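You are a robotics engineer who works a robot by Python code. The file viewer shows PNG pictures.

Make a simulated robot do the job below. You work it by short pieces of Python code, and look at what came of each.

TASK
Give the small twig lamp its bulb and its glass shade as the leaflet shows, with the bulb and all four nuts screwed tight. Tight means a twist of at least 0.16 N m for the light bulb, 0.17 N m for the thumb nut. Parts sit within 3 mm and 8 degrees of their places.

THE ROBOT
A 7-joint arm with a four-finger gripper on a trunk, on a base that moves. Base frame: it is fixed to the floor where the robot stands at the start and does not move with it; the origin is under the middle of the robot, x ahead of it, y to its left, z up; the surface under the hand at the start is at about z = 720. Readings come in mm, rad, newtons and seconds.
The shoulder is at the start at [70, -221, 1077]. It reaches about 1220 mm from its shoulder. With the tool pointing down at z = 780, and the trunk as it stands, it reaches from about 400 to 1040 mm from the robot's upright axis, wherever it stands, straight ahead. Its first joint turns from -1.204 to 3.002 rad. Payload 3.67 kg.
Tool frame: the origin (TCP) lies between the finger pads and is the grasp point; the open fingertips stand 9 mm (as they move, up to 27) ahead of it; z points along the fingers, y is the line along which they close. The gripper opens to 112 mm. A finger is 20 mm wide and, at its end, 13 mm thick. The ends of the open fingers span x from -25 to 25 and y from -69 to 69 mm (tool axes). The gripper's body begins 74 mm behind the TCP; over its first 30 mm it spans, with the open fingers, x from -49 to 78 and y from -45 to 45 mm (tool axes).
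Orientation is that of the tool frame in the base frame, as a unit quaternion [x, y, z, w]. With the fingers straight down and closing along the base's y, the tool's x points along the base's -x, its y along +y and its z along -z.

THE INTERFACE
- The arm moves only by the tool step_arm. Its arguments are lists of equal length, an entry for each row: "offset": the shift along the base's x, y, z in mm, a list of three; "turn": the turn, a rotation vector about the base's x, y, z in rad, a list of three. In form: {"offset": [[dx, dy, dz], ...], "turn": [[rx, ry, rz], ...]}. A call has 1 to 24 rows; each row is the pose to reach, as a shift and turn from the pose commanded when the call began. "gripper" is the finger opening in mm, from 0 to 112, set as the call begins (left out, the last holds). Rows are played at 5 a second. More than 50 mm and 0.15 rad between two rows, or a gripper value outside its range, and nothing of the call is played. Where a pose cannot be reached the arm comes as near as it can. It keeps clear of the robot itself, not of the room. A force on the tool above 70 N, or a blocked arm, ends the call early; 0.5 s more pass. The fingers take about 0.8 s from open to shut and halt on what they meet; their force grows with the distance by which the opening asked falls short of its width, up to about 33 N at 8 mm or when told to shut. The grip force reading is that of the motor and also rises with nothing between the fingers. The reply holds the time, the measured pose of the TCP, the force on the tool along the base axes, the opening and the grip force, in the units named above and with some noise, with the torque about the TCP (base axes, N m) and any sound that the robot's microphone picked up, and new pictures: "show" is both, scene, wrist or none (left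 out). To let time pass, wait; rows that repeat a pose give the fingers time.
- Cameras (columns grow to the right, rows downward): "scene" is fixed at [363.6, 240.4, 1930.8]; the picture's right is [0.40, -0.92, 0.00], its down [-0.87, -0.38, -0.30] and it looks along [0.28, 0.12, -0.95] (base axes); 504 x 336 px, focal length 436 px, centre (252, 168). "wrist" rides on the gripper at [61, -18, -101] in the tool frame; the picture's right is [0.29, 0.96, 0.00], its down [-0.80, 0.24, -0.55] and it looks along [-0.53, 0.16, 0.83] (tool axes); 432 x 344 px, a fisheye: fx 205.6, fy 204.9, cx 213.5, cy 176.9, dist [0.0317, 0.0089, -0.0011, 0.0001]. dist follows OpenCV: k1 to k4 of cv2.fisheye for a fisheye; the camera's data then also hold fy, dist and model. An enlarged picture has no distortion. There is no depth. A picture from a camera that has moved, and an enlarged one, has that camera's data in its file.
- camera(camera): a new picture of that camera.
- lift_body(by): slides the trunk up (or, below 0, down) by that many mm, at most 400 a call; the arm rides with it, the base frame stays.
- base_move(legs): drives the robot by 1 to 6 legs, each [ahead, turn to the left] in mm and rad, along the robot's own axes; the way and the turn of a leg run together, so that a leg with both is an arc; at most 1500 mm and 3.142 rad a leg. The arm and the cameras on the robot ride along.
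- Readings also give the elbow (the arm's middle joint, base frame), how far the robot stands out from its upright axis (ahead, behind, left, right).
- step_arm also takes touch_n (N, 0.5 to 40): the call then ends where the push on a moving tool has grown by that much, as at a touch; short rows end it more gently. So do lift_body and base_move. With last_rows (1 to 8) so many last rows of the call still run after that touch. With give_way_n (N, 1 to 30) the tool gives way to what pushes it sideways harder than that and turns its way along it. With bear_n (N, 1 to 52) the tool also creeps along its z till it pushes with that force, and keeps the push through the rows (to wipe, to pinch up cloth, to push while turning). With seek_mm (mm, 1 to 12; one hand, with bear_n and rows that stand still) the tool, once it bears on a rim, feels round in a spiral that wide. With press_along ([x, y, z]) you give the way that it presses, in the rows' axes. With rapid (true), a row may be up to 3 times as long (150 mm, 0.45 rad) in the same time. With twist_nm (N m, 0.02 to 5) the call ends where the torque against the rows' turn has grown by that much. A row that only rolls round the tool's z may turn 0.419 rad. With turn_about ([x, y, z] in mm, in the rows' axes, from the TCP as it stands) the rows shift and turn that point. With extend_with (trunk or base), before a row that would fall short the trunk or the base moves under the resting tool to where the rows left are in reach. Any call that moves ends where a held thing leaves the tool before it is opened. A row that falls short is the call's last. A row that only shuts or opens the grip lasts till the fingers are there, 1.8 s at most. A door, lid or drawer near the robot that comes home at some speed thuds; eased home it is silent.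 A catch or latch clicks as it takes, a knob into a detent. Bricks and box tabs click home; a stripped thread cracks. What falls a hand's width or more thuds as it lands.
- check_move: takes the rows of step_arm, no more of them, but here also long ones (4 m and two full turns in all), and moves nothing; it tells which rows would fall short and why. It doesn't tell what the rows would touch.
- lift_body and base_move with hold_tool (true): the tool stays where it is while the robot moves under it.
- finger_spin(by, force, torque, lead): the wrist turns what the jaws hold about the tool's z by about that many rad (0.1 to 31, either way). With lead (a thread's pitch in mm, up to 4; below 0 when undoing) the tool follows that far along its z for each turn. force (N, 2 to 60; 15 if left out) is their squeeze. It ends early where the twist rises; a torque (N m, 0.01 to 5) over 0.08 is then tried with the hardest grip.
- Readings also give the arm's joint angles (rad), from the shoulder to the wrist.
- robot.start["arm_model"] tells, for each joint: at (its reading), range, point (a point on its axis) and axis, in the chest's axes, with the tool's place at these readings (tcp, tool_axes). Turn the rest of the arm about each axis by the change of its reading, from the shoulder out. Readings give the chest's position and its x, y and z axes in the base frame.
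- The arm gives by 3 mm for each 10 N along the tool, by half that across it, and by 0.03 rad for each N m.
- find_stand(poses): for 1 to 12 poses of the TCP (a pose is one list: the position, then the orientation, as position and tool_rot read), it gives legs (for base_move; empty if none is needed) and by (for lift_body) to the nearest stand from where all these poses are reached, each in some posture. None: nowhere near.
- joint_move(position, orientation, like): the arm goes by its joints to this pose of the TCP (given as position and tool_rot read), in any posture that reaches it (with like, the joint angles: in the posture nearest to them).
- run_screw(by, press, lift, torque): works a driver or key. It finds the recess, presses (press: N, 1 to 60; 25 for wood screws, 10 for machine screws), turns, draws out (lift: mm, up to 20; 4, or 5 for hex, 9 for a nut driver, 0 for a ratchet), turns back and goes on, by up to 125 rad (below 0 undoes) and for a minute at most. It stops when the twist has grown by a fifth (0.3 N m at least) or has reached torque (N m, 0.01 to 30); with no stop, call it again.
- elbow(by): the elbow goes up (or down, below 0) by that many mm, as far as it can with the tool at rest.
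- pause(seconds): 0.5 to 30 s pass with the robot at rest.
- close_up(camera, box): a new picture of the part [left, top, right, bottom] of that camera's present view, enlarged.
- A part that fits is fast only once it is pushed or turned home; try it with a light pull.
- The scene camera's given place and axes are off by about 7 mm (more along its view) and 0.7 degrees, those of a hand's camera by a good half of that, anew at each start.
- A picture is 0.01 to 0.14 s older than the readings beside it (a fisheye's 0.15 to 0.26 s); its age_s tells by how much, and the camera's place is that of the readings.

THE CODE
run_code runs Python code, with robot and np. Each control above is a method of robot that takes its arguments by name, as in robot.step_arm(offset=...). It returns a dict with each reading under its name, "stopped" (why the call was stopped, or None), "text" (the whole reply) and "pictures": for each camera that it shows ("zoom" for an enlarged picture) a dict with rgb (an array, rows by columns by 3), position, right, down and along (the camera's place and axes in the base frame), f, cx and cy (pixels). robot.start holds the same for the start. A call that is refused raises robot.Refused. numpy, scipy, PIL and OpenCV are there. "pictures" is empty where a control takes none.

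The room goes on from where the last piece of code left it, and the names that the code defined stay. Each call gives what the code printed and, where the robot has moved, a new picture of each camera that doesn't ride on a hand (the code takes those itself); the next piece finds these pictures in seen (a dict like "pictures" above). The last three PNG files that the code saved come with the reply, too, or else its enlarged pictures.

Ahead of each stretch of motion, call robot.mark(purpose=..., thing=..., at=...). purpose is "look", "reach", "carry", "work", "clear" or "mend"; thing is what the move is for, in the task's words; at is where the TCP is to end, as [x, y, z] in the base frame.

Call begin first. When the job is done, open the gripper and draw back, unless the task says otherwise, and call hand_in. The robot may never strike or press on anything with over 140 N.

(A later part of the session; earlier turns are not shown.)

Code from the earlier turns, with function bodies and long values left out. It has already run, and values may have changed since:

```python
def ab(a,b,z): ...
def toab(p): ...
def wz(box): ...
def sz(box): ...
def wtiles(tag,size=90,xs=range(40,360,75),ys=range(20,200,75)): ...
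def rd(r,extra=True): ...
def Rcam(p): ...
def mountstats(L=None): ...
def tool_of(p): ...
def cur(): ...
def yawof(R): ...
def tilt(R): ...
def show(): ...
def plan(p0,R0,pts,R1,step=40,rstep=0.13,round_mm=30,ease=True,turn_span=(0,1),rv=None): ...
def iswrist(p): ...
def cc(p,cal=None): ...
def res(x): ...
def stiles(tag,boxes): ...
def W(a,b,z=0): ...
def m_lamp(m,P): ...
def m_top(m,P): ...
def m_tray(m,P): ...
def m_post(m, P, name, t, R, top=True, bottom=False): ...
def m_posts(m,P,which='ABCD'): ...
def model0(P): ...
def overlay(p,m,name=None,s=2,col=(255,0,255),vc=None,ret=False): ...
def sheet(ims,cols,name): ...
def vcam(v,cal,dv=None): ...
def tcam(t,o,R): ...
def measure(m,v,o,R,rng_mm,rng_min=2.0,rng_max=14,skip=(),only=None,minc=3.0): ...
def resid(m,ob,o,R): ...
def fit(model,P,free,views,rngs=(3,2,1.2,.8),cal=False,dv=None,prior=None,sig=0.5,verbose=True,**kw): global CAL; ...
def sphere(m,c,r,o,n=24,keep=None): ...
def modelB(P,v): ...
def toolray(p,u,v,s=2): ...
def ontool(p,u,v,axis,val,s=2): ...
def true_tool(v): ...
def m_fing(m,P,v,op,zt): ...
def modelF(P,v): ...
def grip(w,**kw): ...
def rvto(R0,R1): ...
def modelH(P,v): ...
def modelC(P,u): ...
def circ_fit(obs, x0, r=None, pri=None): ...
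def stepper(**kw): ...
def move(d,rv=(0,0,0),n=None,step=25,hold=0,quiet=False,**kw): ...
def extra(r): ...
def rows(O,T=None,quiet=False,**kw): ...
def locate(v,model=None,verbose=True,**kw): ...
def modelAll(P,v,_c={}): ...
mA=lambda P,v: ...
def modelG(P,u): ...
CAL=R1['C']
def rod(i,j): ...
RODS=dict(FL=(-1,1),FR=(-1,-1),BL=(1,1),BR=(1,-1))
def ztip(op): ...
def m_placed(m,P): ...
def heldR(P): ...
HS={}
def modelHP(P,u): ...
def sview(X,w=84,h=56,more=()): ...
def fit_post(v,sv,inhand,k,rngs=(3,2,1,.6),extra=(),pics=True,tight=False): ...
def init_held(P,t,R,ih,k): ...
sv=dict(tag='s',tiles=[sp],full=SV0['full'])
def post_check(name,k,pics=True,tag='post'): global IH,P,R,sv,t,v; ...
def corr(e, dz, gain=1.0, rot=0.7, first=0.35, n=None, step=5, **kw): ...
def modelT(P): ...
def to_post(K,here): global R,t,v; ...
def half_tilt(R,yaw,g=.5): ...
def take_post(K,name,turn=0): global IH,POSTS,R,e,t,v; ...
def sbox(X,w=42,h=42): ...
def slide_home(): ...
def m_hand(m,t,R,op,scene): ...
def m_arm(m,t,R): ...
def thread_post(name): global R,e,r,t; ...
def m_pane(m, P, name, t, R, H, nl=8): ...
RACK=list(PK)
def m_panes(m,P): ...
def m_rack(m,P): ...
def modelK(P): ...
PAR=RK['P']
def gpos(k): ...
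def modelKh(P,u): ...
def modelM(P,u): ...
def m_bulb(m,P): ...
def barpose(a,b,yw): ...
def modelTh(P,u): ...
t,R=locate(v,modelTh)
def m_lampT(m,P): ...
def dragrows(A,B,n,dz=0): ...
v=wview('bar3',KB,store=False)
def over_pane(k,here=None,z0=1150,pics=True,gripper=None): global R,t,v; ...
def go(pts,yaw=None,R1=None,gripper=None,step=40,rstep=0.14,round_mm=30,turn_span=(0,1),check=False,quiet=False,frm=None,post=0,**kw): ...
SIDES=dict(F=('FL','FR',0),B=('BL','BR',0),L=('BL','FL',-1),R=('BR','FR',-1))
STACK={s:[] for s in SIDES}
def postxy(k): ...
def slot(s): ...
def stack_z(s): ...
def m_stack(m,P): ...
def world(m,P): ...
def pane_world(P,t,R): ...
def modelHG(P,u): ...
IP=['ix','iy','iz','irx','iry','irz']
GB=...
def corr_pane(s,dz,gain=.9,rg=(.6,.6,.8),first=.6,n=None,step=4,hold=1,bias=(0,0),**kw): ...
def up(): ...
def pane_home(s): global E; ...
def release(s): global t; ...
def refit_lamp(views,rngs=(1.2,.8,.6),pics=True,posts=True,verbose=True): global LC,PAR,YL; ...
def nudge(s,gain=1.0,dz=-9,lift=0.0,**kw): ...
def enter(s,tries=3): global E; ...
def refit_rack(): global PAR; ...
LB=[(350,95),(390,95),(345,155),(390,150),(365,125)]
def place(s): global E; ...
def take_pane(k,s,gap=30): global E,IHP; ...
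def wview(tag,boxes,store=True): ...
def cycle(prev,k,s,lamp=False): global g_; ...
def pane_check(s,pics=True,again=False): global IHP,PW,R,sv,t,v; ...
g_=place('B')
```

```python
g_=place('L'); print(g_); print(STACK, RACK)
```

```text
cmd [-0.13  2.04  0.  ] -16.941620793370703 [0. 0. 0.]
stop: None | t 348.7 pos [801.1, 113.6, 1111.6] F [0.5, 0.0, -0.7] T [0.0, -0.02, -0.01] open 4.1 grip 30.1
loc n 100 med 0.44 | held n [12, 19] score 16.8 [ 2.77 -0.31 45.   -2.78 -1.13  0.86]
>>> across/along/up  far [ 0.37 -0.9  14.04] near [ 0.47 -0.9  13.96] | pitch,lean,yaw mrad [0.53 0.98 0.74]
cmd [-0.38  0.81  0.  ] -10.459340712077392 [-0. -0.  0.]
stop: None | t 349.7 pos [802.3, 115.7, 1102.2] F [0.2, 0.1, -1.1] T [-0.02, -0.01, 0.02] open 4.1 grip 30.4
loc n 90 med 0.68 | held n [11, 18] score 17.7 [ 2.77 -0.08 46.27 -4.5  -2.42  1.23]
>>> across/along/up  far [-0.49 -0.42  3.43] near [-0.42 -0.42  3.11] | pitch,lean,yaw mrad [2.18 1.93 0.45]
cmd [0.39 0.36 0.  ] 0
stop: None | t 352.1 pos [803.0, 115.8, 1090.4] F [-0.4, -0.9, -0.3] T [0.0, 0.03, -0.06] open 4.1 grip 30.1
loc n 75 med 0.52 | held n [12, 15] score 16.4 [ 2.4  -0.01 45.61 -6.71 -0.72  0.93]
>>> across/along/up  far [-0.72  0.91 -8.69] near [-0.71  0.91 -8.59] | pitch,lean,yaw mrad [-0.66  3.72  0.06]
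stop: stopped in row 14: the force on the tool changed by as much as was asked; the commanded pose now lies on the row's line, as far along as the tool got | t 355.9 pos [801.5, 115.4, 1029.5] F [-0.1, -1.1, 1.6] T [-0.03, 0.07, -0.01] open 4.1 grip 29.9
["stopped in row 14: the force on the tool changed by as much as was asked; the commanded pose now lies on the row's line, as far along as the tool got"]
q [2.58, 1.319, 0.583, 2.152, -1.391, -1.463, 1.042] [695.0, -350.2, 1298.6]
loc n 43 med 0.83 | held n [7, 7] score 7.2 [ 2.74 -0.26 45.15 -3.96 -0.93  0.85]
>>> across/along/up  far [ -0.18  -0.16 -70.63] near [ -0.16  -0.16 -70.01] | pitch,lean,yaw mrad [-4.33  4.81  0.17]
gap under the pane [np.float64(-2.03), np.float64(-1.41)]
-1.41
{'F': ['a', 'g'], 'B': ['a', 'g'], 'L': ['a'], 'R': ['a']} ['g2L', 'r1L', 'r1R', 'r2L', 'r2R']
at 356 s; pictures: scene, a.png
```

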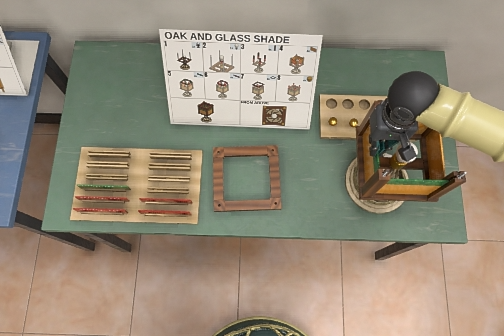

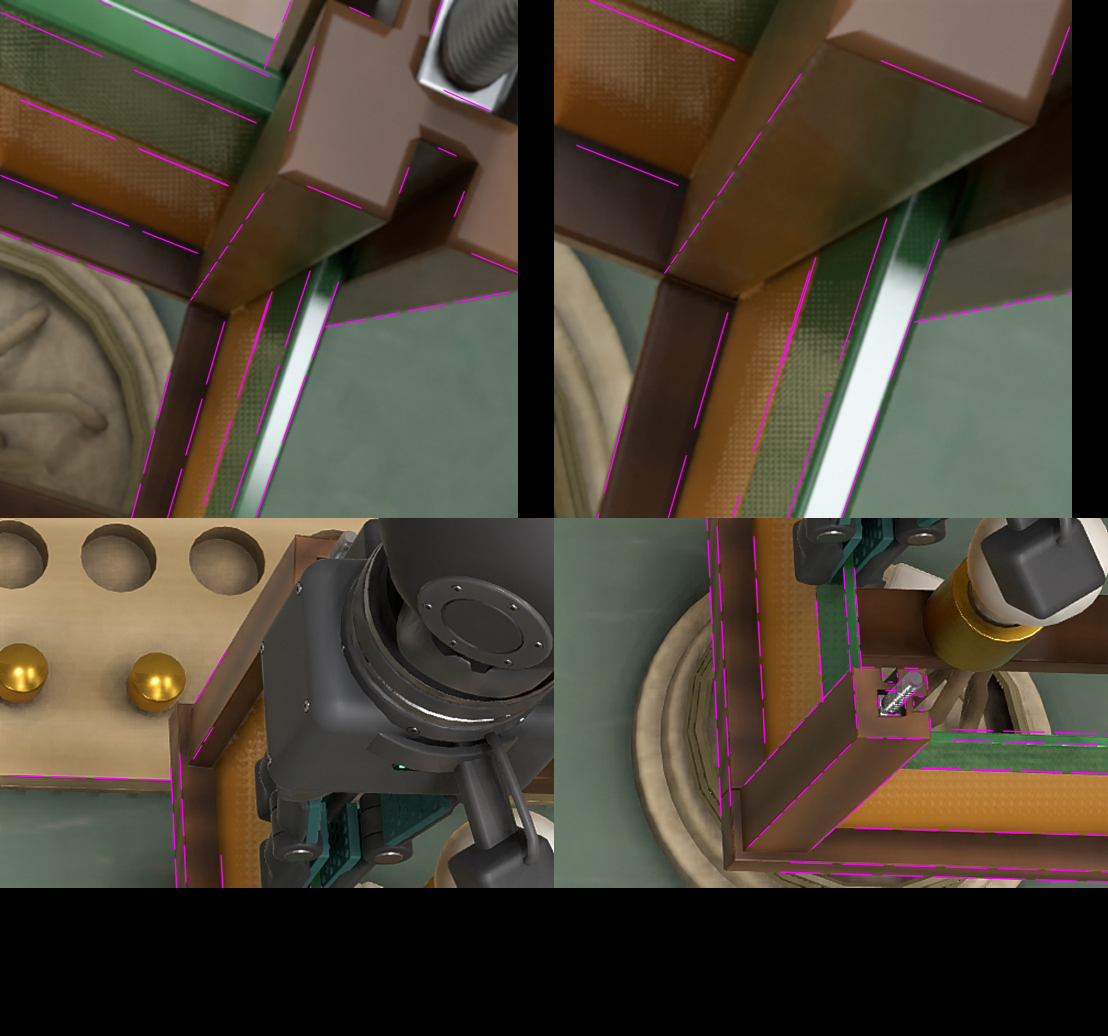

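```python
cycle('L','g2L','R',lamp=True)
```

```text
stop: None | t 356.5 pos [801.4, 115.0, 1029.5] F [-0.1, -0.1, -0.2] T [0.01, -0.02, -0.02] open 22.1 grip 0.0
['mean force: [0.34, -0.14, 0.8]']
stop: None | t 361.0 pos [498.6, 751.7, 797.7] F [-0.5, 0.0, -0.1] T [0.02, 0.01, 0.0] open 22.1 grip 0.1
tcp [498.32 751.14 799.63] ab [743.42 509.77 799.63] yaw 111.48 tilt [-0.23  0.05]
q [1.688, -0.059, 1.04, 1.311, -1.29, -1.091, 0.038] elbow [638.4, 342.1, 1234.1]
n 40 med 0.35 dv [-0.39  0.5   0.77 -1.18 -0.78  0.55] | true [743.24 510.23 800.31] yaw 111.51 tilt [-0.18 -0.02]
grasp point - tcp [  1.46  -0.82 -31.81]
n [234] med [0.2]
La=784.14(0.06), Lb=-272.95(0.06), Lyaw=-6.29(0.60), FLda=-0.37(0.13), FLdb=0.14(0.12), FLdy=15.57(7.10), FRda=-0.15(0.11), FRdb=-0.03(0.13), FRdy=64.97(7.00), BLda=0.01(0.15), BLdb=-0.08(0.12), BLdy=-100.07(7.63), BRda=0.30(0.14), BRdb=-0.28(0.13), BRdy=9.22(8.91)
stop: None | t 363.6 pos [502.6, 751.1, 767.8] F [0.0, -0.2, -0.2] T [-0.05, 0.03, -0.01] open 14.8 grip 0.0
q [1.662, -0.066, 1.018, 1.288, -1.3, -1.066, 0.03] elbow [638.5, 343.4, 1212.7]
stop: None | t 364.1 pos [499.5, 750.1, 767.1] F [-3.8, -2.7, 0.5] T [-0.04, 0.13, 0.0] open 4.2 grip 30.2
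['mean force: [-2.69, -1.3, 0.29]']
stop: None | t 369.4 pos [860.0, -34.5, 1131.9] F [-0.3, -0.7, 0.1] T [-0.02, -0.02, 0.02] open 4.2 grip 30.2
tcp [ 859.49  -32.58 1132.26] ab [ 784.7  -352.18 1132.26] yaw 21.68 tilt [-0.02 -0.08]
q [2.646, 1.627, 0.881, 2.033, -1.443, -1.941, 0.785] elbow [644.4, -425.9, 1180.1]
loc n 99 med 0.51 | held n [12, 21] score 24.2 [-0.51  0.17 45.38  3.9  -1.61  1.94]
>>> across/along/up  far [-0.2   2.3  33.42] near [ 1.01  2.31 33.29] | pitch,lean,yaw mrad [ 0.91 -6.16  8.42]
at 369 s; pictures: scene, a.png
```

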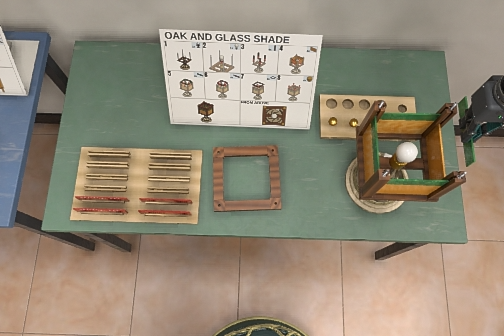

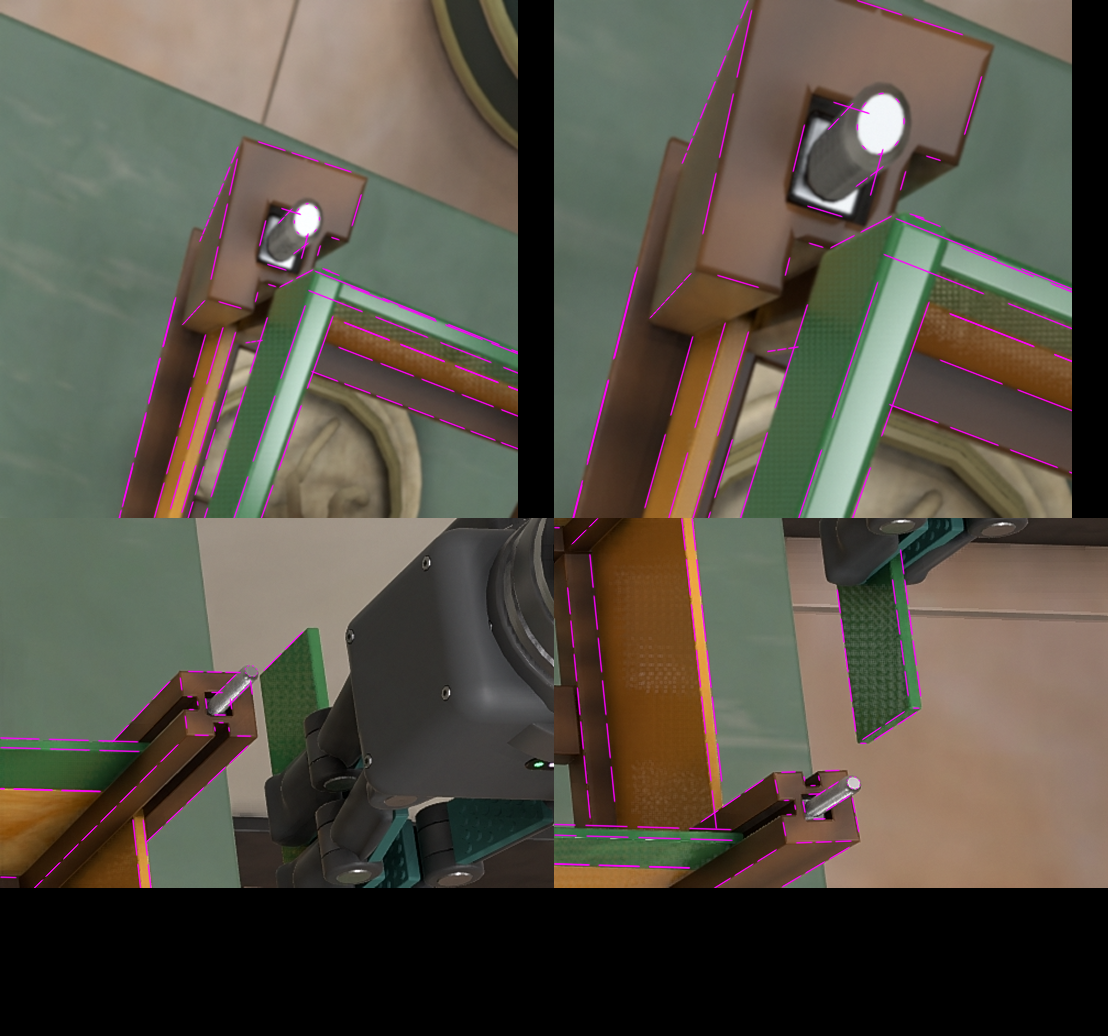

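```python
g_=place('R'); print(g_); print(STACK, RACK)
```

```text
cmd [-0.12 -1.61  0.  ] -22.289031865933794 [ 0.    3.7  -6.74]
stop: None | t 370.8 pos [857.9, -32.5, 1107.7] F [-0.6, -0.1, -0.9] T [0.01, 0.01, -0.02] open 4.2 grip 30.3
loc n 86 med 0.62 | held n [11, 13] score 15.9 [-0.79  0.09 44.89  1.79 -0.96  1.78]
>>> across/along/up  far [-2.11 -0.01  7.25] near [-2.13 -0.01  7.56] | pitch,lean,yaw mrad [-2.16 -5.22 -0.13]
cmd [1.91 0.01 0.  ] -3.7473875792184117 [0. 0. 0.]
stop: None | t 371.7 pos [857.3, -36.2, 1102.5] F [-1.2, 0.4, -1.0] T [-0.02, 0.08, -0.02] open 4.2 grip 30.9
loc n 81 med 0.57 | held n [9, 12] score 12.6 [-0.86  0.13 45.31  3.52  0.42  1.89]
>>> across/along/up  far [ 0.95 -0.57  2.31] near [ 0.88 -0.57  3.07] | pitch,lean,yaw mrad [-5.28 -4.81 -0.47]
cmd [-0.78  0.48  0.  ] 0
stop: None | t 374.4 pos [858.8, -34.4, 1091.9] F [1.1, -0.9, -0.8] T [-0.04, -0.04, 0.04] open 4.2 grip 30.7
loc n 76 med 0.65 | held n [10, 14] score 16.5 [-0.68 -0.05 44.06  4.72  0.25  1.95]
>>> across/along/up  far [-0.16  0.9  -6.36] near [-0.19  0.9  -5.65] | pitch,lean,yaw mrad [-4.88 -4.83 -0.19]
stop: stopped in row 15: the force on the tool changed by as much as was asked; the commanded pose now lies on the row's line, as far along as the tool got | t 378.2 pos [859.0, -35.0, 1028.4] F [0.7, -1.6, -0.2] T [-0.01, -0.03, 0.05] open 4.2 grip 30.6
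["stopped in row 15: the force on the tool changed by as much as was asked; the commanded pose now lies on the row's line, as far along as the tool got"]
q [2.557, 1.717, 0.798, 2.077, -1.58, -1.812, 0.752] [624.9, -438.1, 1134.8]
loc n 58 med 0.92 | held n [4, 1] score 2.8 [-0.51  0.22 46.02  4.27 -2.23  2.15]
>>> across/along/up  far [ -1.47   0.17 -73.33] near [ -1.39   0.17 -73.57] | pitch,lean,yaw mrad [ 1.65 -3.64  0.58]
gap under the pane [np.float64(-4.73), np.float64(-4.97)]
-4.73
{'F': ['a', 'g'], 'B': ['a', 'g'], 'L': ['a', 'g'], 'R': ['a']} ['r1L', 'r1R', 'r2L', 'r2R']
at 378 s; pictures: scene, a.png
```

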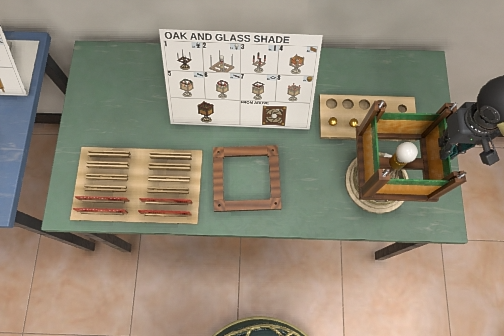

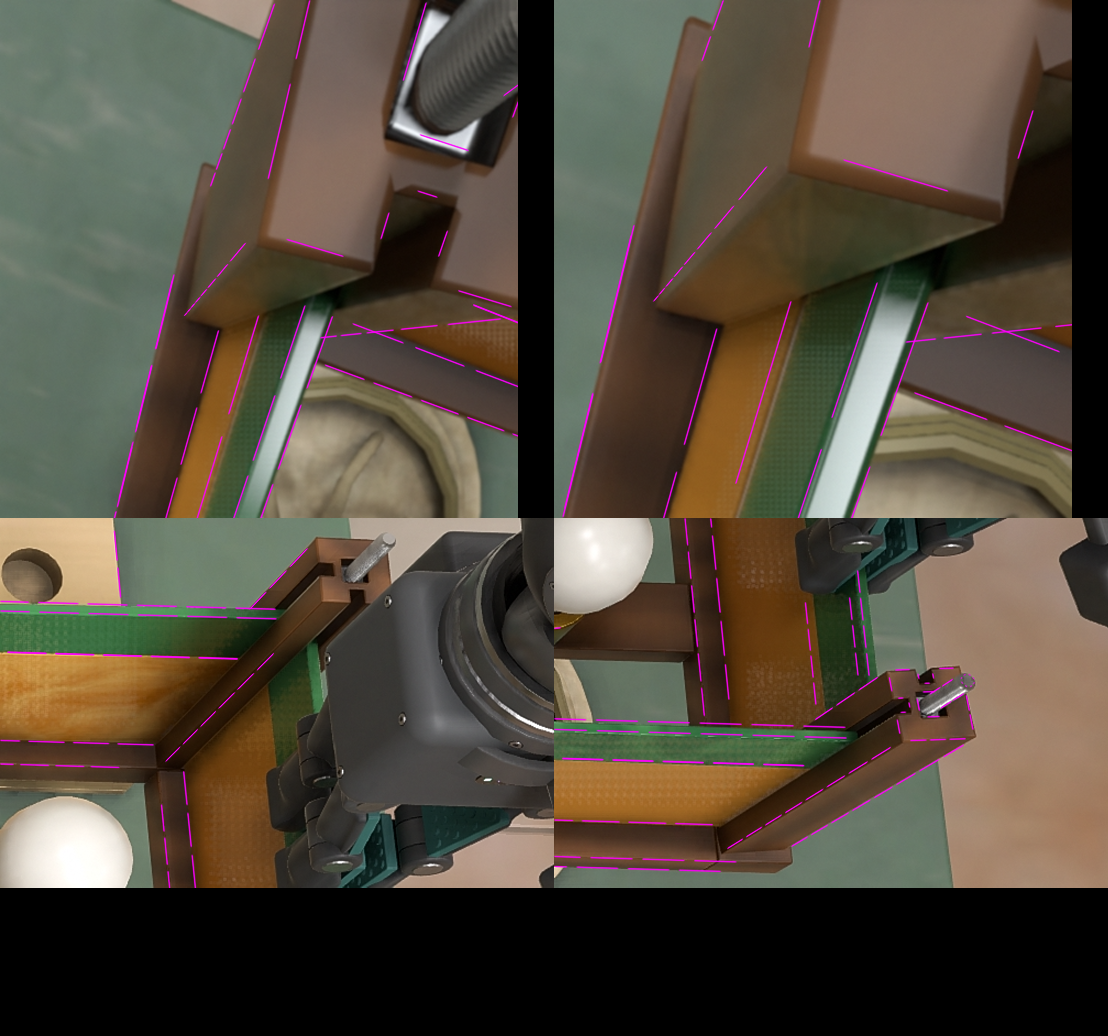

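```python
cycle('R','r1R','F',lamp=True)
```

```text
stop: None | t 378.9 pos [859.2, -34.4, 1027.9] F [0.1, -0.4, 0.1] T [0.09, 0.03, -0.02] open 22.0 grip 0.1
['mean force: [-0.02, -0.38, -0.01]']
stop: None | t 384.5 pos [537.0, 572.5, 798.6] F [0.0, -0.5, -0.4] T [-0.03, 0.01, 0.0] open 22.0 grip 0.0
tcp [536.48 573.26 799.63] ab [712.17 330.55 799.63] yaw 111.52 tilt [ 0.17 -0.09]
q [1.766, 0.251, 0.995, 1.787, -1.482, -1.025, 0.225] elbow [735.3, 214.7, 1271.0]
n 25 med 0.52 dv [ 0.06  0.09 -0.33  0.13 -1.39  0.61] | true [712.36 330.56 799.25] yaw 111.56 tilt [ 0.25 -0.09]
grasp point - tcp [ -2.89  -0.97 -30.75]
n [107] med [0.22]
La=784.06(0.11), Lb=-272.93(0.09), Lyaw=-4.91(1.18), FLda=-0.37(0.30), FLdb=0.14(0.30), FLdy=15.57(20.00), FRda=-0.03(0.12), FRdb=-0.13(0.16), FRdy=103.52(7.27), BLda=0.01(0.30), BLdb=-0.08(0.30), BLdy=-100.07(20.00), BRda=0.34(0.15), BRdb=-0.11(0.16), BRdy=-2.41(9.27)
stop: None | t 386.2 pos [534.7, 569.8, 766.4] F [0.1, 0.2, -0.5] T [-0.01, -0.02, 0.0] open 14.8 grip 0.1
q [1.728, 0.239, 0.97, 1.772, -1.52, -0.997, 0.241] elbow [737.3, 220.1, 1248.4]
stop: None | t 386.7 pos [534.3, 570.1, 767.4] F [-0.4, -0.7, -0.1] T [-0.04, -0.01, 0.04] open 4.2 grip 30.5
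['mean force: [-0.2, -0.47, 0.3]']
stop: None | t 391.8 pos [753.9, 10.4, 1129.0] F [0.1, -0.6, -0.3] T [-0.01, -0.02, 0.01] open 4.2 grip 30.5
tcp [ 753.63   11.58 1127.39] ab [ 703.09 -271.58 1127.39] yaw 112.03 tilt [-0.24  0.23]
q [2.525, 1.63, 1.03, 2.262, -1.337, -1.915, -0.553] elbow [640.4, -426.7, 1176.7]
loc n 114 med 0.77 | held n [14, 16] score 22.0 [-1.6  -0.23 43.27 -1.73  0.62  2.16]
>>> across/along/up  far [-0.86  0.99 30.98] near [ 0.47  1.   30.71] | pitch,lean,yaw mrad [1.83 2.24 9.26]
at 392 s; pictures: scene, a.png
```

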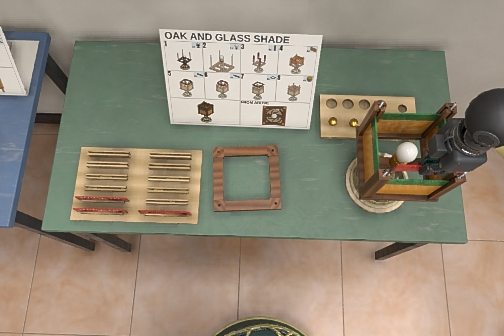

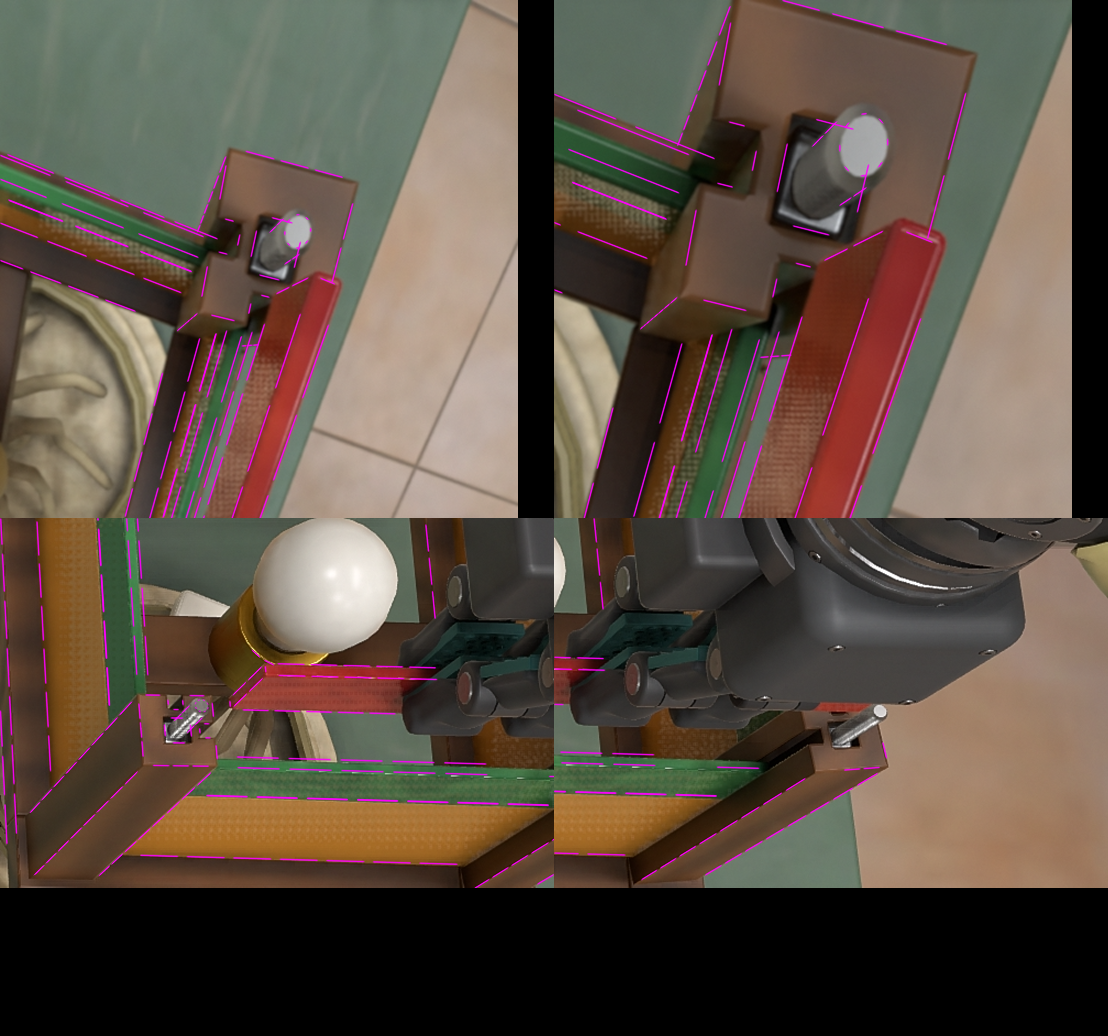

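```python
PAR.update(La=784.14,Lb=-272.97,Lyaw=-6.3,FRdy=70.)
sv4=stiles('lamp4',LB);refit_lamp([sv4],pics=True)
v=wview('g',GB,store=False);t,R=true_tool(v);HS.update(t=t,R=R);Q=dict(PAR);Q.update(IHP)
for rn,sk in [((2.5,1.5,1,.6),['held','stF','stB','stL','stR']),((4,3,2,1.5,1,.6),['held','stF','stB','stL','stR']),((3,2,1.5,1,.6),['held'])]:
    v['dv']=np.zeros(6)
    F0=fit(lambda P,u:modelHG(P,u),Q,[],[v],rngs=rn,dv=(1.5,4),verbose=False,skip=sk)
    print(len(F0['rs'][0]),np.median(abs(F0['rs'][0])),F0['D'][0])
v['dv']=F0['D'][0]
sheet([overlay(x,F0['m'][0],s=1.2,ret=True,vc=tcam(x,*vcam(v,CAL,v['dv']))) for x in v['tiles']],3,'a.png');print(len(v['tiles']),GB)
```

```text
n [151] med [0.21]
La=784.17(0.08), Lb=-272.97(0.08), Lyaw=-6.24(0.86), FLda=-0.35(0.13), FLdb=0.12(0.14), FLdy=21.13(7.19), FRda=-0.00(0.16), FRdb=-0.21(0.21), FRdy=105.98(7.91), BLda=0.05(0.15), BLdb=-0.11(0.14), BLdy=-102.93(7.47), BRda=0.34(0.30), BRdb=-0.11(0.30), BRdy=-2.41(20.00)
114 0.7197945597513351 [ 0.26 -1.41  0.43 -1.52 -3.04 -1.79]
112 0.6131183104680017 [ 0.36 -1.49  0.42 -1.5  -2.7  -1.45]
163 0.7543013453336405 [ 0.33 -1.44  0.37 -1.71 -3.06 -1.62]
8 [[190, 0, 280, 90], [180, 50, 270, 140], [170, 120, 270, 240], [90, 0, 220, 110], [50, 70, 180, 200], [230, 0, 360, 110], [260, 70, 390, 200], [215, 20, 265, 70]]
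at 392 s; pictures: b.png, a.png
```

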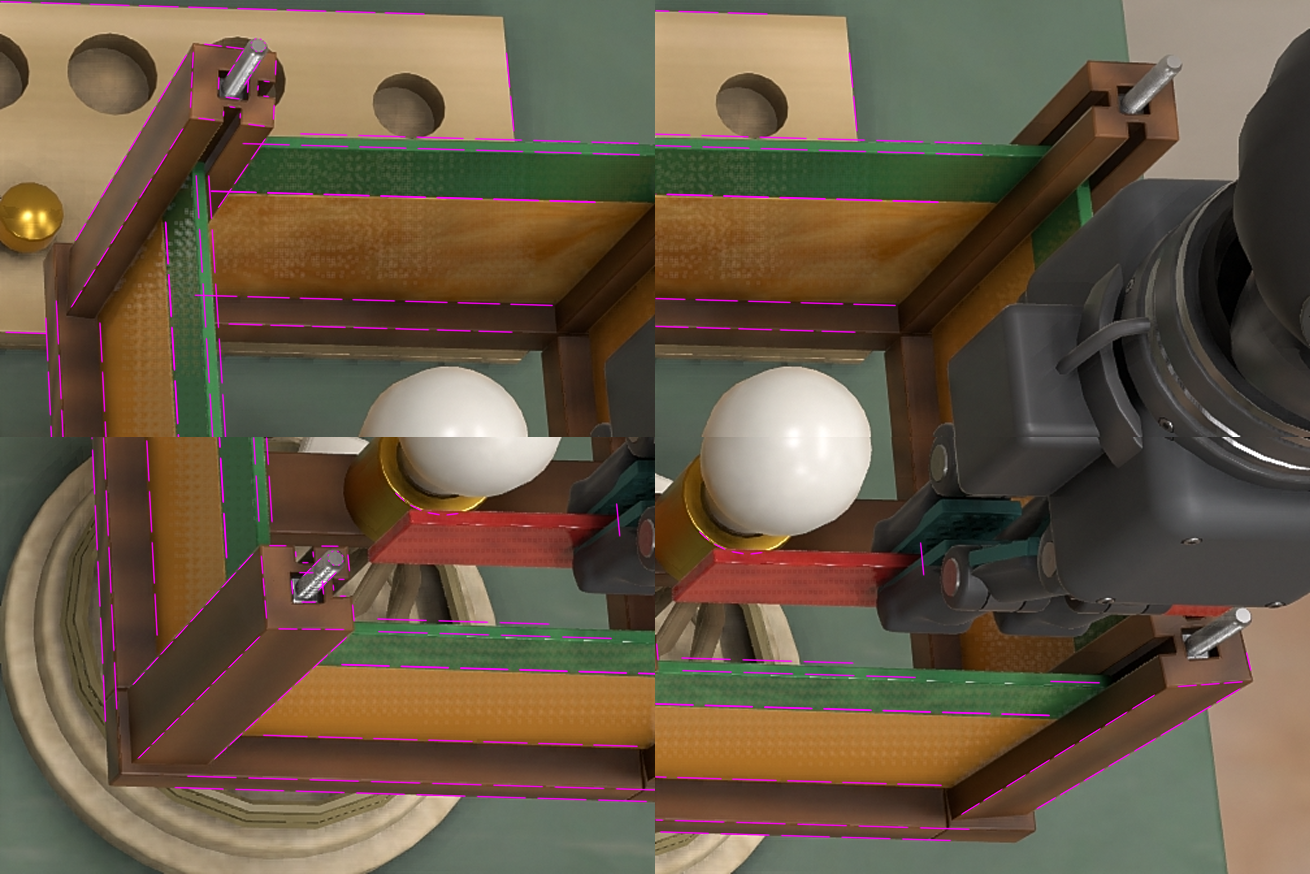

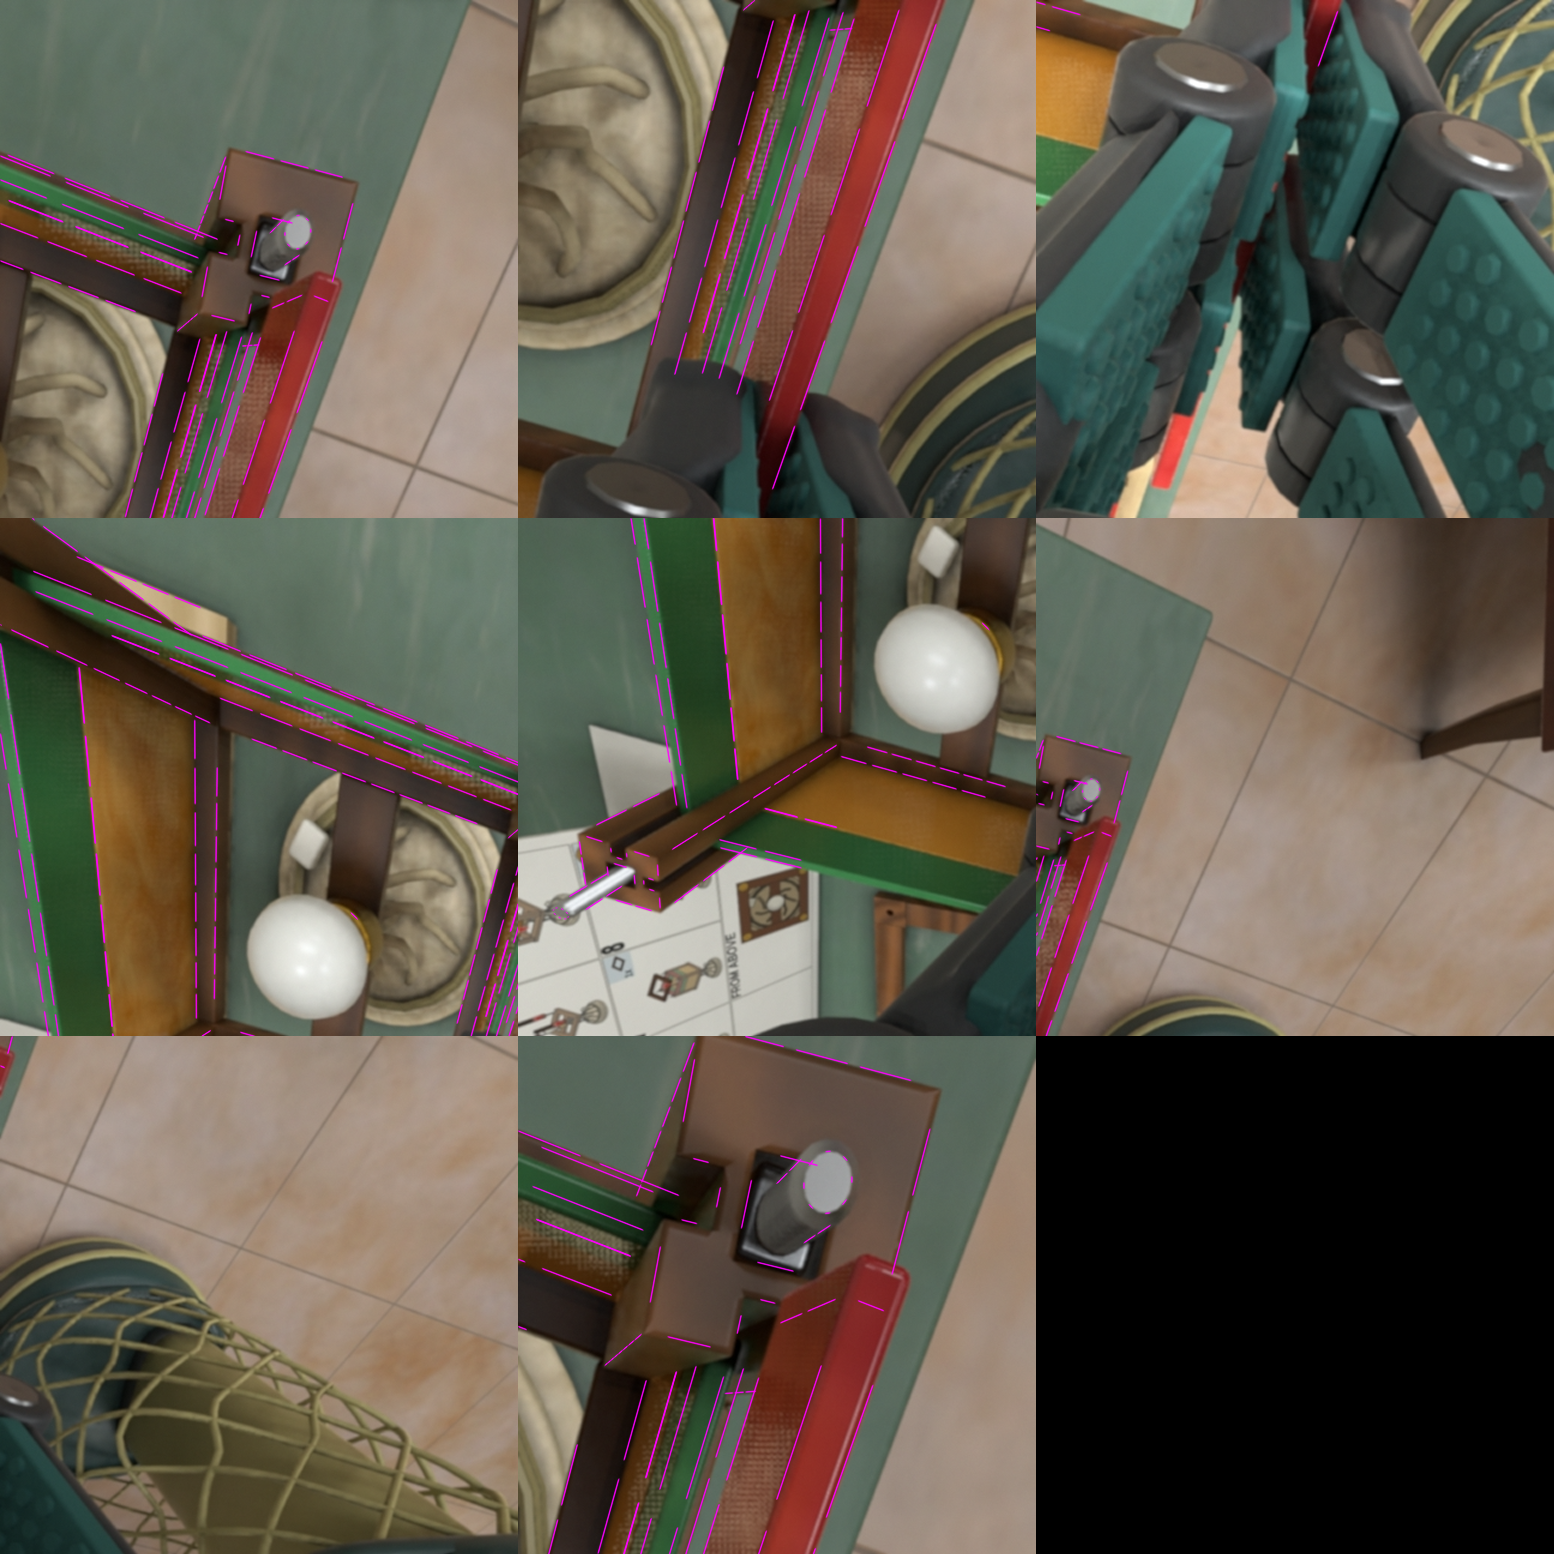

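```python
print(SIDES,RODS);print({k:round(float(x),2) for k,x in PAR.items()})
E=pane_check('F',again=True)
```

```text
{'F': ('FL', 'FR', 0), 'B': ('BL', 'BR', 0), 'L': ('BL', 'FL', -1), 'R': ('BR', 'FR', -1)} {'FL': (-1, 1), 'FR': (-1, -1), 'BL': (1, 1), 'BR': (1, -1)}
{'La': 784.17, 'Lb': -272.97, 'Lyaw': -6.24, 'Lz': 903.58, 'LH': 95.8, 'LI': 68.26, 'Ls': 79.98, 'Lth': 14.99, 'Lw': 3.7, 'Lsh': 1050.25, 'Ltip': 1078.72, 'Lr': 2.74, 'Lrt': 2.02, 'Sz': 937.49, 'Sro': 18.44, 'Sri': 13.24, 'Ta': 787.11, 'Tb': 105.59, 'Tz': 731.42, 'Tyaw': 61.54, 'TH': 95.82, 'TI': 68.14, 'Tth': 10.0, 'Tr': 3.55, 'Ya': 986.24, 'Yb': -257.15, 'Yz': 735.73, 'Yyaw': -7.26, 'Yha': 70.06, 'Yhb': 144.92, 'Pw': 11.88, 'PL': 150.0, 'Pg': 2.39, 'Pd': 4.8, 'Pb': 4.2, 'Pz': 872.85, 'Aa': 1026.88, 'Ab': -147.5, 'Ba': 1026.65, 'Bb': -197.45, 'Ca': 1026.29, 'Cb': -247.44, 'Da': 1025.92, 'Db': -297.34, 'Ayaw': 1.96, 'Byaw': -2.38, 'Cyaw': -3.9, 'Dyaw': -4.5, 'Ka': 761.14, 'Kb': 419.29, 'Kz': 722.99, 'Kyaw': -6.71, 'Kha': 109.92, 'Khb': 179.91, 'Ua': 779.8, 'Ub': -273.6, 'Uz': 976.6, 'Ur': 23.8, 'Gl': 71.97, 'Gt': 1.86, 'Gz': 723.4, 'Ha': 81.4, 'Hg': 34.1, 'Hr': 34.1, 'a1La': 846.54, 'a1Lb': 508.5, 'a1Ly': -8.0, 'a1Ll': -0.97, 'a1Ra': 845.32, 'a1Rb': 328.6, 'a1Ry': -8.04, 'a1Rl': 0.19, 'a2La': 812.58, 'a2Lb': 508.78, 'a2Ly': -7.22, 'a2Ll': -2.16, 'a2Ra': 811.36, 'a2Rb': 328.79, 'a2Ry': -6.35, 'a2Rl': -0.87, 'g1La': 778.68, 'g1Lb': 509.12, 'g1Ly': -7.52, 'g1Ll': -0.89, 'g1Ra': 777.5, 'g1Rb': 329.11, 'g1Ry': -6.97, 'g1Rl': 2.56, 'g2La': 744.7, 'g2Lb': 509.41, 'g2Ly': -7.76, 'g2Ll': -1.98, 'g2Ra': 743.5, 'g2Rb': 329.39, 'g2Ry': -6.93, 'g2Rl': -5.93, 'r1La': 710.71, 'r1Lb': 509.72, 'r1Ly': -7.5, 'r1Ll': -1.19, 'r1Ra': 709.47, 'r1Rb': 329.59, 'r1Ry': -6.96, 'r1Rl': 1.98, 'r2La': 676.71, 'r2Lb': 509.96, 'r2Ly':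 -6.67, 'r2Ll': -0.15, 'r2Ra': 675.52, 'r2Rb': 329.88, 'r2Ry': -7.84, 'r2Rl': -2.35, 'FLda': -0.35, 'FLdb': 0.12, 'FLdy': 21.13, 'FRda': -0.0, 'FRdb': -0.21, 'FRdy': 105.98, 'BLda': 0.05, 'BLdb': -0.11, 'BLdy': -102.93, 'BRda': 0.34, 'BRdb': -0.11, 'BRdy': -2.41, 'Kda': -0.01, 'Kdb': 0.03, 'Kdy': 0.11}
loc n 112 med 0.75 | held n [11, 15] score 18.6 [-1.41 -0.21 43.56 -1.58  1.89  2.29]
>>> across/along/up  far [-0.97  0.79 30.6 ] near [ 0.45  0.8  30.49] | pitch,lean,yaw mrad [0.77 1.98 9.86]
at 392 s; pictures: a.png
```

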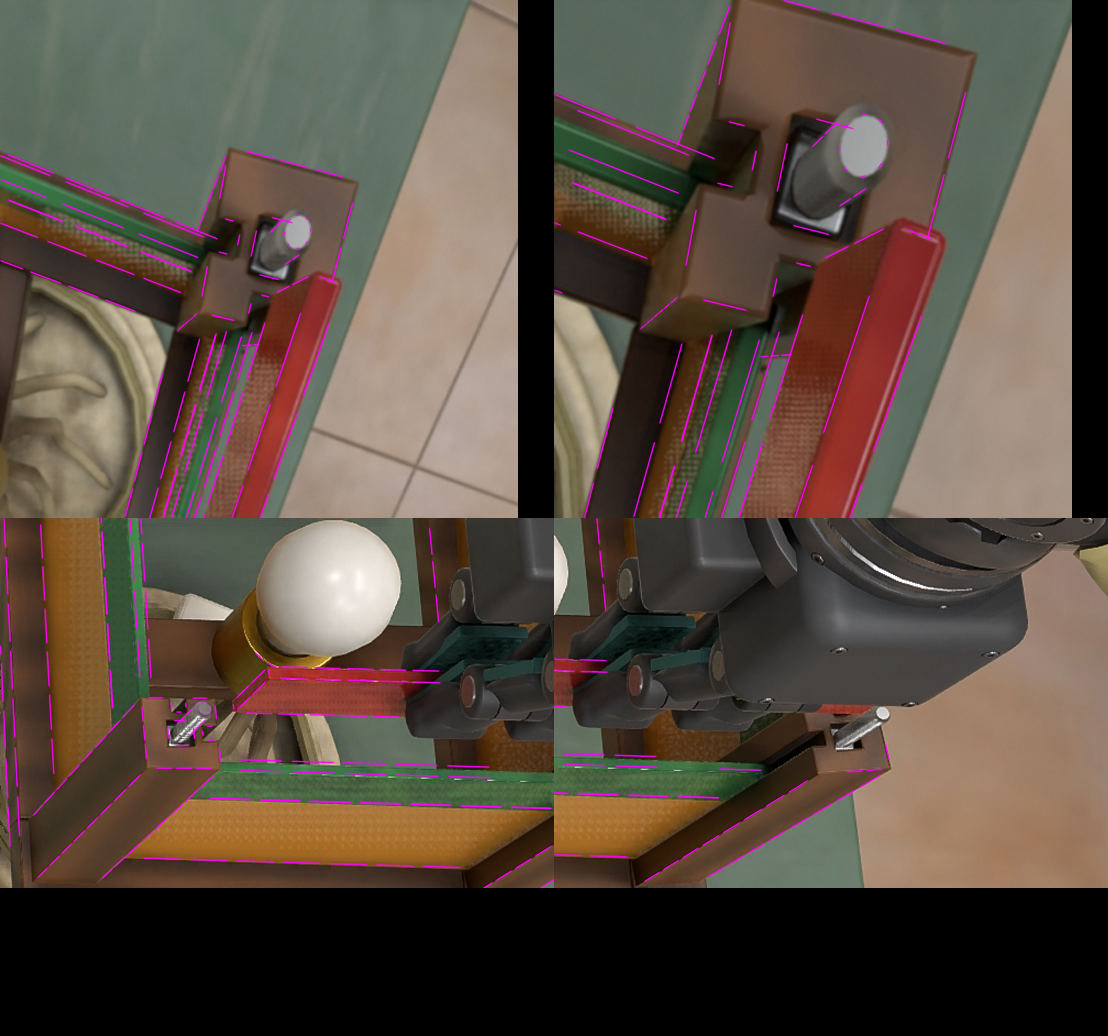

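```python
g_=place('F'); print(g_); print(STACK, RACK)
```

```text
cmd [ 0.17 -0.56  0.  ] -19.49204355976667 [ 0.    0.   -7.89]
stop: None | t 393.0 pos [754.1, 8.7, 1108.3] F [0.1, -0.5, -1.2] T [0.01, 0.0, -0.01] open 4.2 grip 30.9
loc n 113 med 0.6 | held n [13, 19] score 21.3 [-1.27 -0.09 43.73 -1.74 -0.34  1.24]
>>> across/along/up  far [-0.79  0.88 11.63] near [-0.44  0.88 11.09] | pitch,lean,yaw mrad [3.69 2.59 2.45]
cmd [ 0.55 -0.79  0.  ] -7.593906072235086 [-0.   -0.   -1.96]
stop: None | t 394.1 pos [753.3, 6.6, 1101.0] F [0.1, 0.1, -0.7] T [0.02, 0.01, -0.03] open 4.2 grip 30.7
loc n 103 med 0.52 | held n [13, 18] score 17.1 [-1.06  0.03 44.76  0.06 -0.5   0.51]
>>> across/along/up  far [-0.53 -1.14  2.01] near [-0.13 -1.14  1.5 ] | pitch,lean,yaw mrad [3.48 1.98 2.79]
cmd [0.28 0.97 0.  ] 0
stop: stopped in row 7: the force on the tool changed by as much as was asked; the commanded pose now lies on the row's line, as far along as the tool got | t 396.1 pos [753.2, 9.3, 1098.2] F [-0.5, 0.3, 0.7] T [-0.03, 0.01, 0.0] open 4.2 grip 30.1
["stopped in row 7: the force on the tool changed by as much as was asked; the commanded pose now lies on the row's line, as far along as the tool got"]
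loc n 95 med 0.61 | held n [13, 14] score 19.2 [-1.06 -0.06 43.96 -1.33 -0.35  1.19]
>>> across/along/up  far [-0.86  1.   -0.19] near [-1.21  1.   -0.09] | pitch,lean,yaw mrad [-0.63  1.56 -2.41]
cmd [ 1.04 -1.    0.  ] 0
stop: None | t 398.1 pos [755.1, 9.1, 1088.5] F [-0.7, 0.1, 0.0] T [-0.02, -0.01, 0.01] open 4.2 grip 30.5
loc n 79 med 0.51 | held n [11, 12] score 16.8 [-1.37 -0.19 43.85 -0.29  1.31  1.63]
>>> across/along/up  far [ 1.13 -0.53 -9.29] near [ 0.74 -0.53 -8.94] | pitch,lean,yaw mrad [-2.44 -0.54 -2.71]
stop: stopped in row 9: the force on the tool changed by as much as was asked; the commanded pose now lies on the row's line, as far along as the tool got | t 400.2 pos [755.2, 7.4, 1062.9] F [-1.0, 1.2, -1.0] T [0.0, -0.01, 0.01] open 4.2 grip 30.1
["stopped in row 9: the force on the tool changed by as much as was asked; the commanded pose now lies on the row's line, as far along as the tool got"]
q [2.463, 1.684, 0.962, 2.297, -1.452, -1.838, -0.567] [627.5, -436.3, 1153.5]
loc n 60 med 0.49 | held n [11, 9] score 13.8 [-1.21 -0.01 44.61 -0.73  1.61  1.47]
>>> across/along/up  far [  0.77  -1.14 -34.35] near [  0.71  -1.14 -34.38] | pitch,lean,yaw mrad [ 0.22  2.12 -0.45]
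gap under the pane [np.float64(0.15), np.float64(0.12)]
0.15
{'F': ['a', 'g'], 'B': ['a', 'g'], 'L': ['a', 'g'], 'R': ['a', 'g']} ['r1L', 'r2L', 'r2R']
at 400 s; pictures: scene, a.png
```

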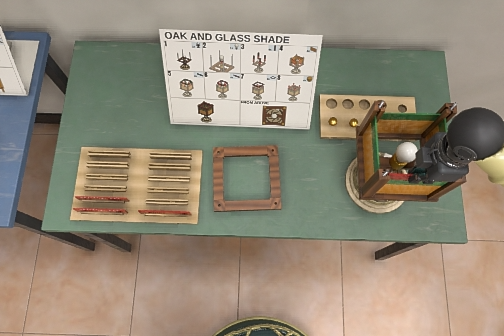

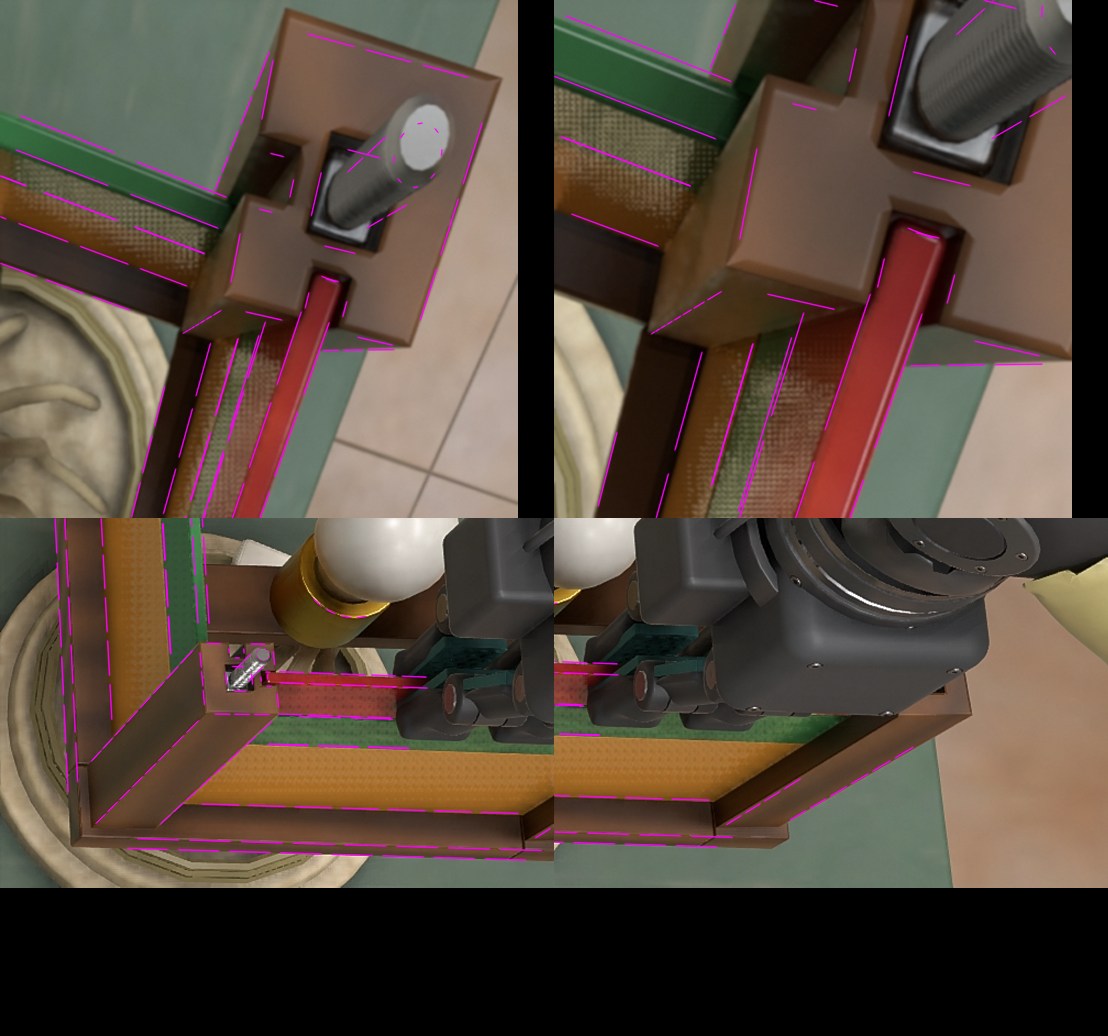

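```python
cycle('F','r2R','B',lamp=False)
```

```text
stop: None | t 400.8 pos [755.3, 7.7, 1062.4] F [0.4, 0.5, 0.4] T [-0.01, 0.01, 0.0] open 22.1 grip 0.0
['mean force: [0.03, 0.08, 0.01]']
stop: None | t 405.8 pos [501.8, 555.2, 797.3] F [0.5, -0.3, -0.2] T [0.02, -0.02, -0.01] open 22.1 grip 0.1
tcp [501.15 555.15 797.09] ab [672.62 327.   797.09] yaw 111.61 tilt [-0.09 -0.12]
q [1.785, 0.227, 0.972, 1.859, -1.504, -0.993, 0.314] elbow [730.1, 222.6, 1280.0]
n 15 med 0.18 dv [ 0.3   0.76 -0.66  1.25 -0.2   0.8 ] | true [673.2  327.68 796.48] yaw 111.66 tilt [-0.08 -0.05]
grasp point - tcp [  2.32   2.2  -27.98]
stop: None | t 407.5 pos [503.4, 559.5, 769.3] F [-0.2, -0.6, -0.8] T [0.0, -0.02, -0.03] open 14.7 grip 0.2
q [1.749, 0.209, 0.955, 1.824, -1.531, -0.976, 0.312] elbow [728.0, 231.4, 1262.8]
stop: None | t 408.0 pos [502.1, 559.0, 769.7] F [-3.5, -1.4, -0.6] T [-0.03, 0.11, -0.01] open 4.0 grip 30.4
['mean force: [-1.23, -1.18, -0.25]']
stop: None | t 412.4 pos [905.1, 73.7, 1129.9] F [0.2, -0.3, -0.6] T [-0.03, 0.0, 0.0] open 4.0 grip 30.4
tcp [ 906.31   73.98 1129.85] ab [ 868.03 -270.92 1129.85] yaw 111.63 tilt [ 0.07 -0.16]
q [2.4, 1.37, 0.96, 1.888, -1.367, -1.723, -0.75] elbow [698.8, -350.5, 1272.0]
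loc n 110 med 0.41 | held n [12, 21] score 23.7 [ 1.56  0.02 47.88 -0.29  0.19  0.89]
>>> across/along/up  far [ 4.77  0.72 27.02] near [ 3.16  0.73 27.69] | pitch,lean,yaw mrad [ -4.65   0.88 -11.15]
at 412 s; pictures: scene, a.png
```

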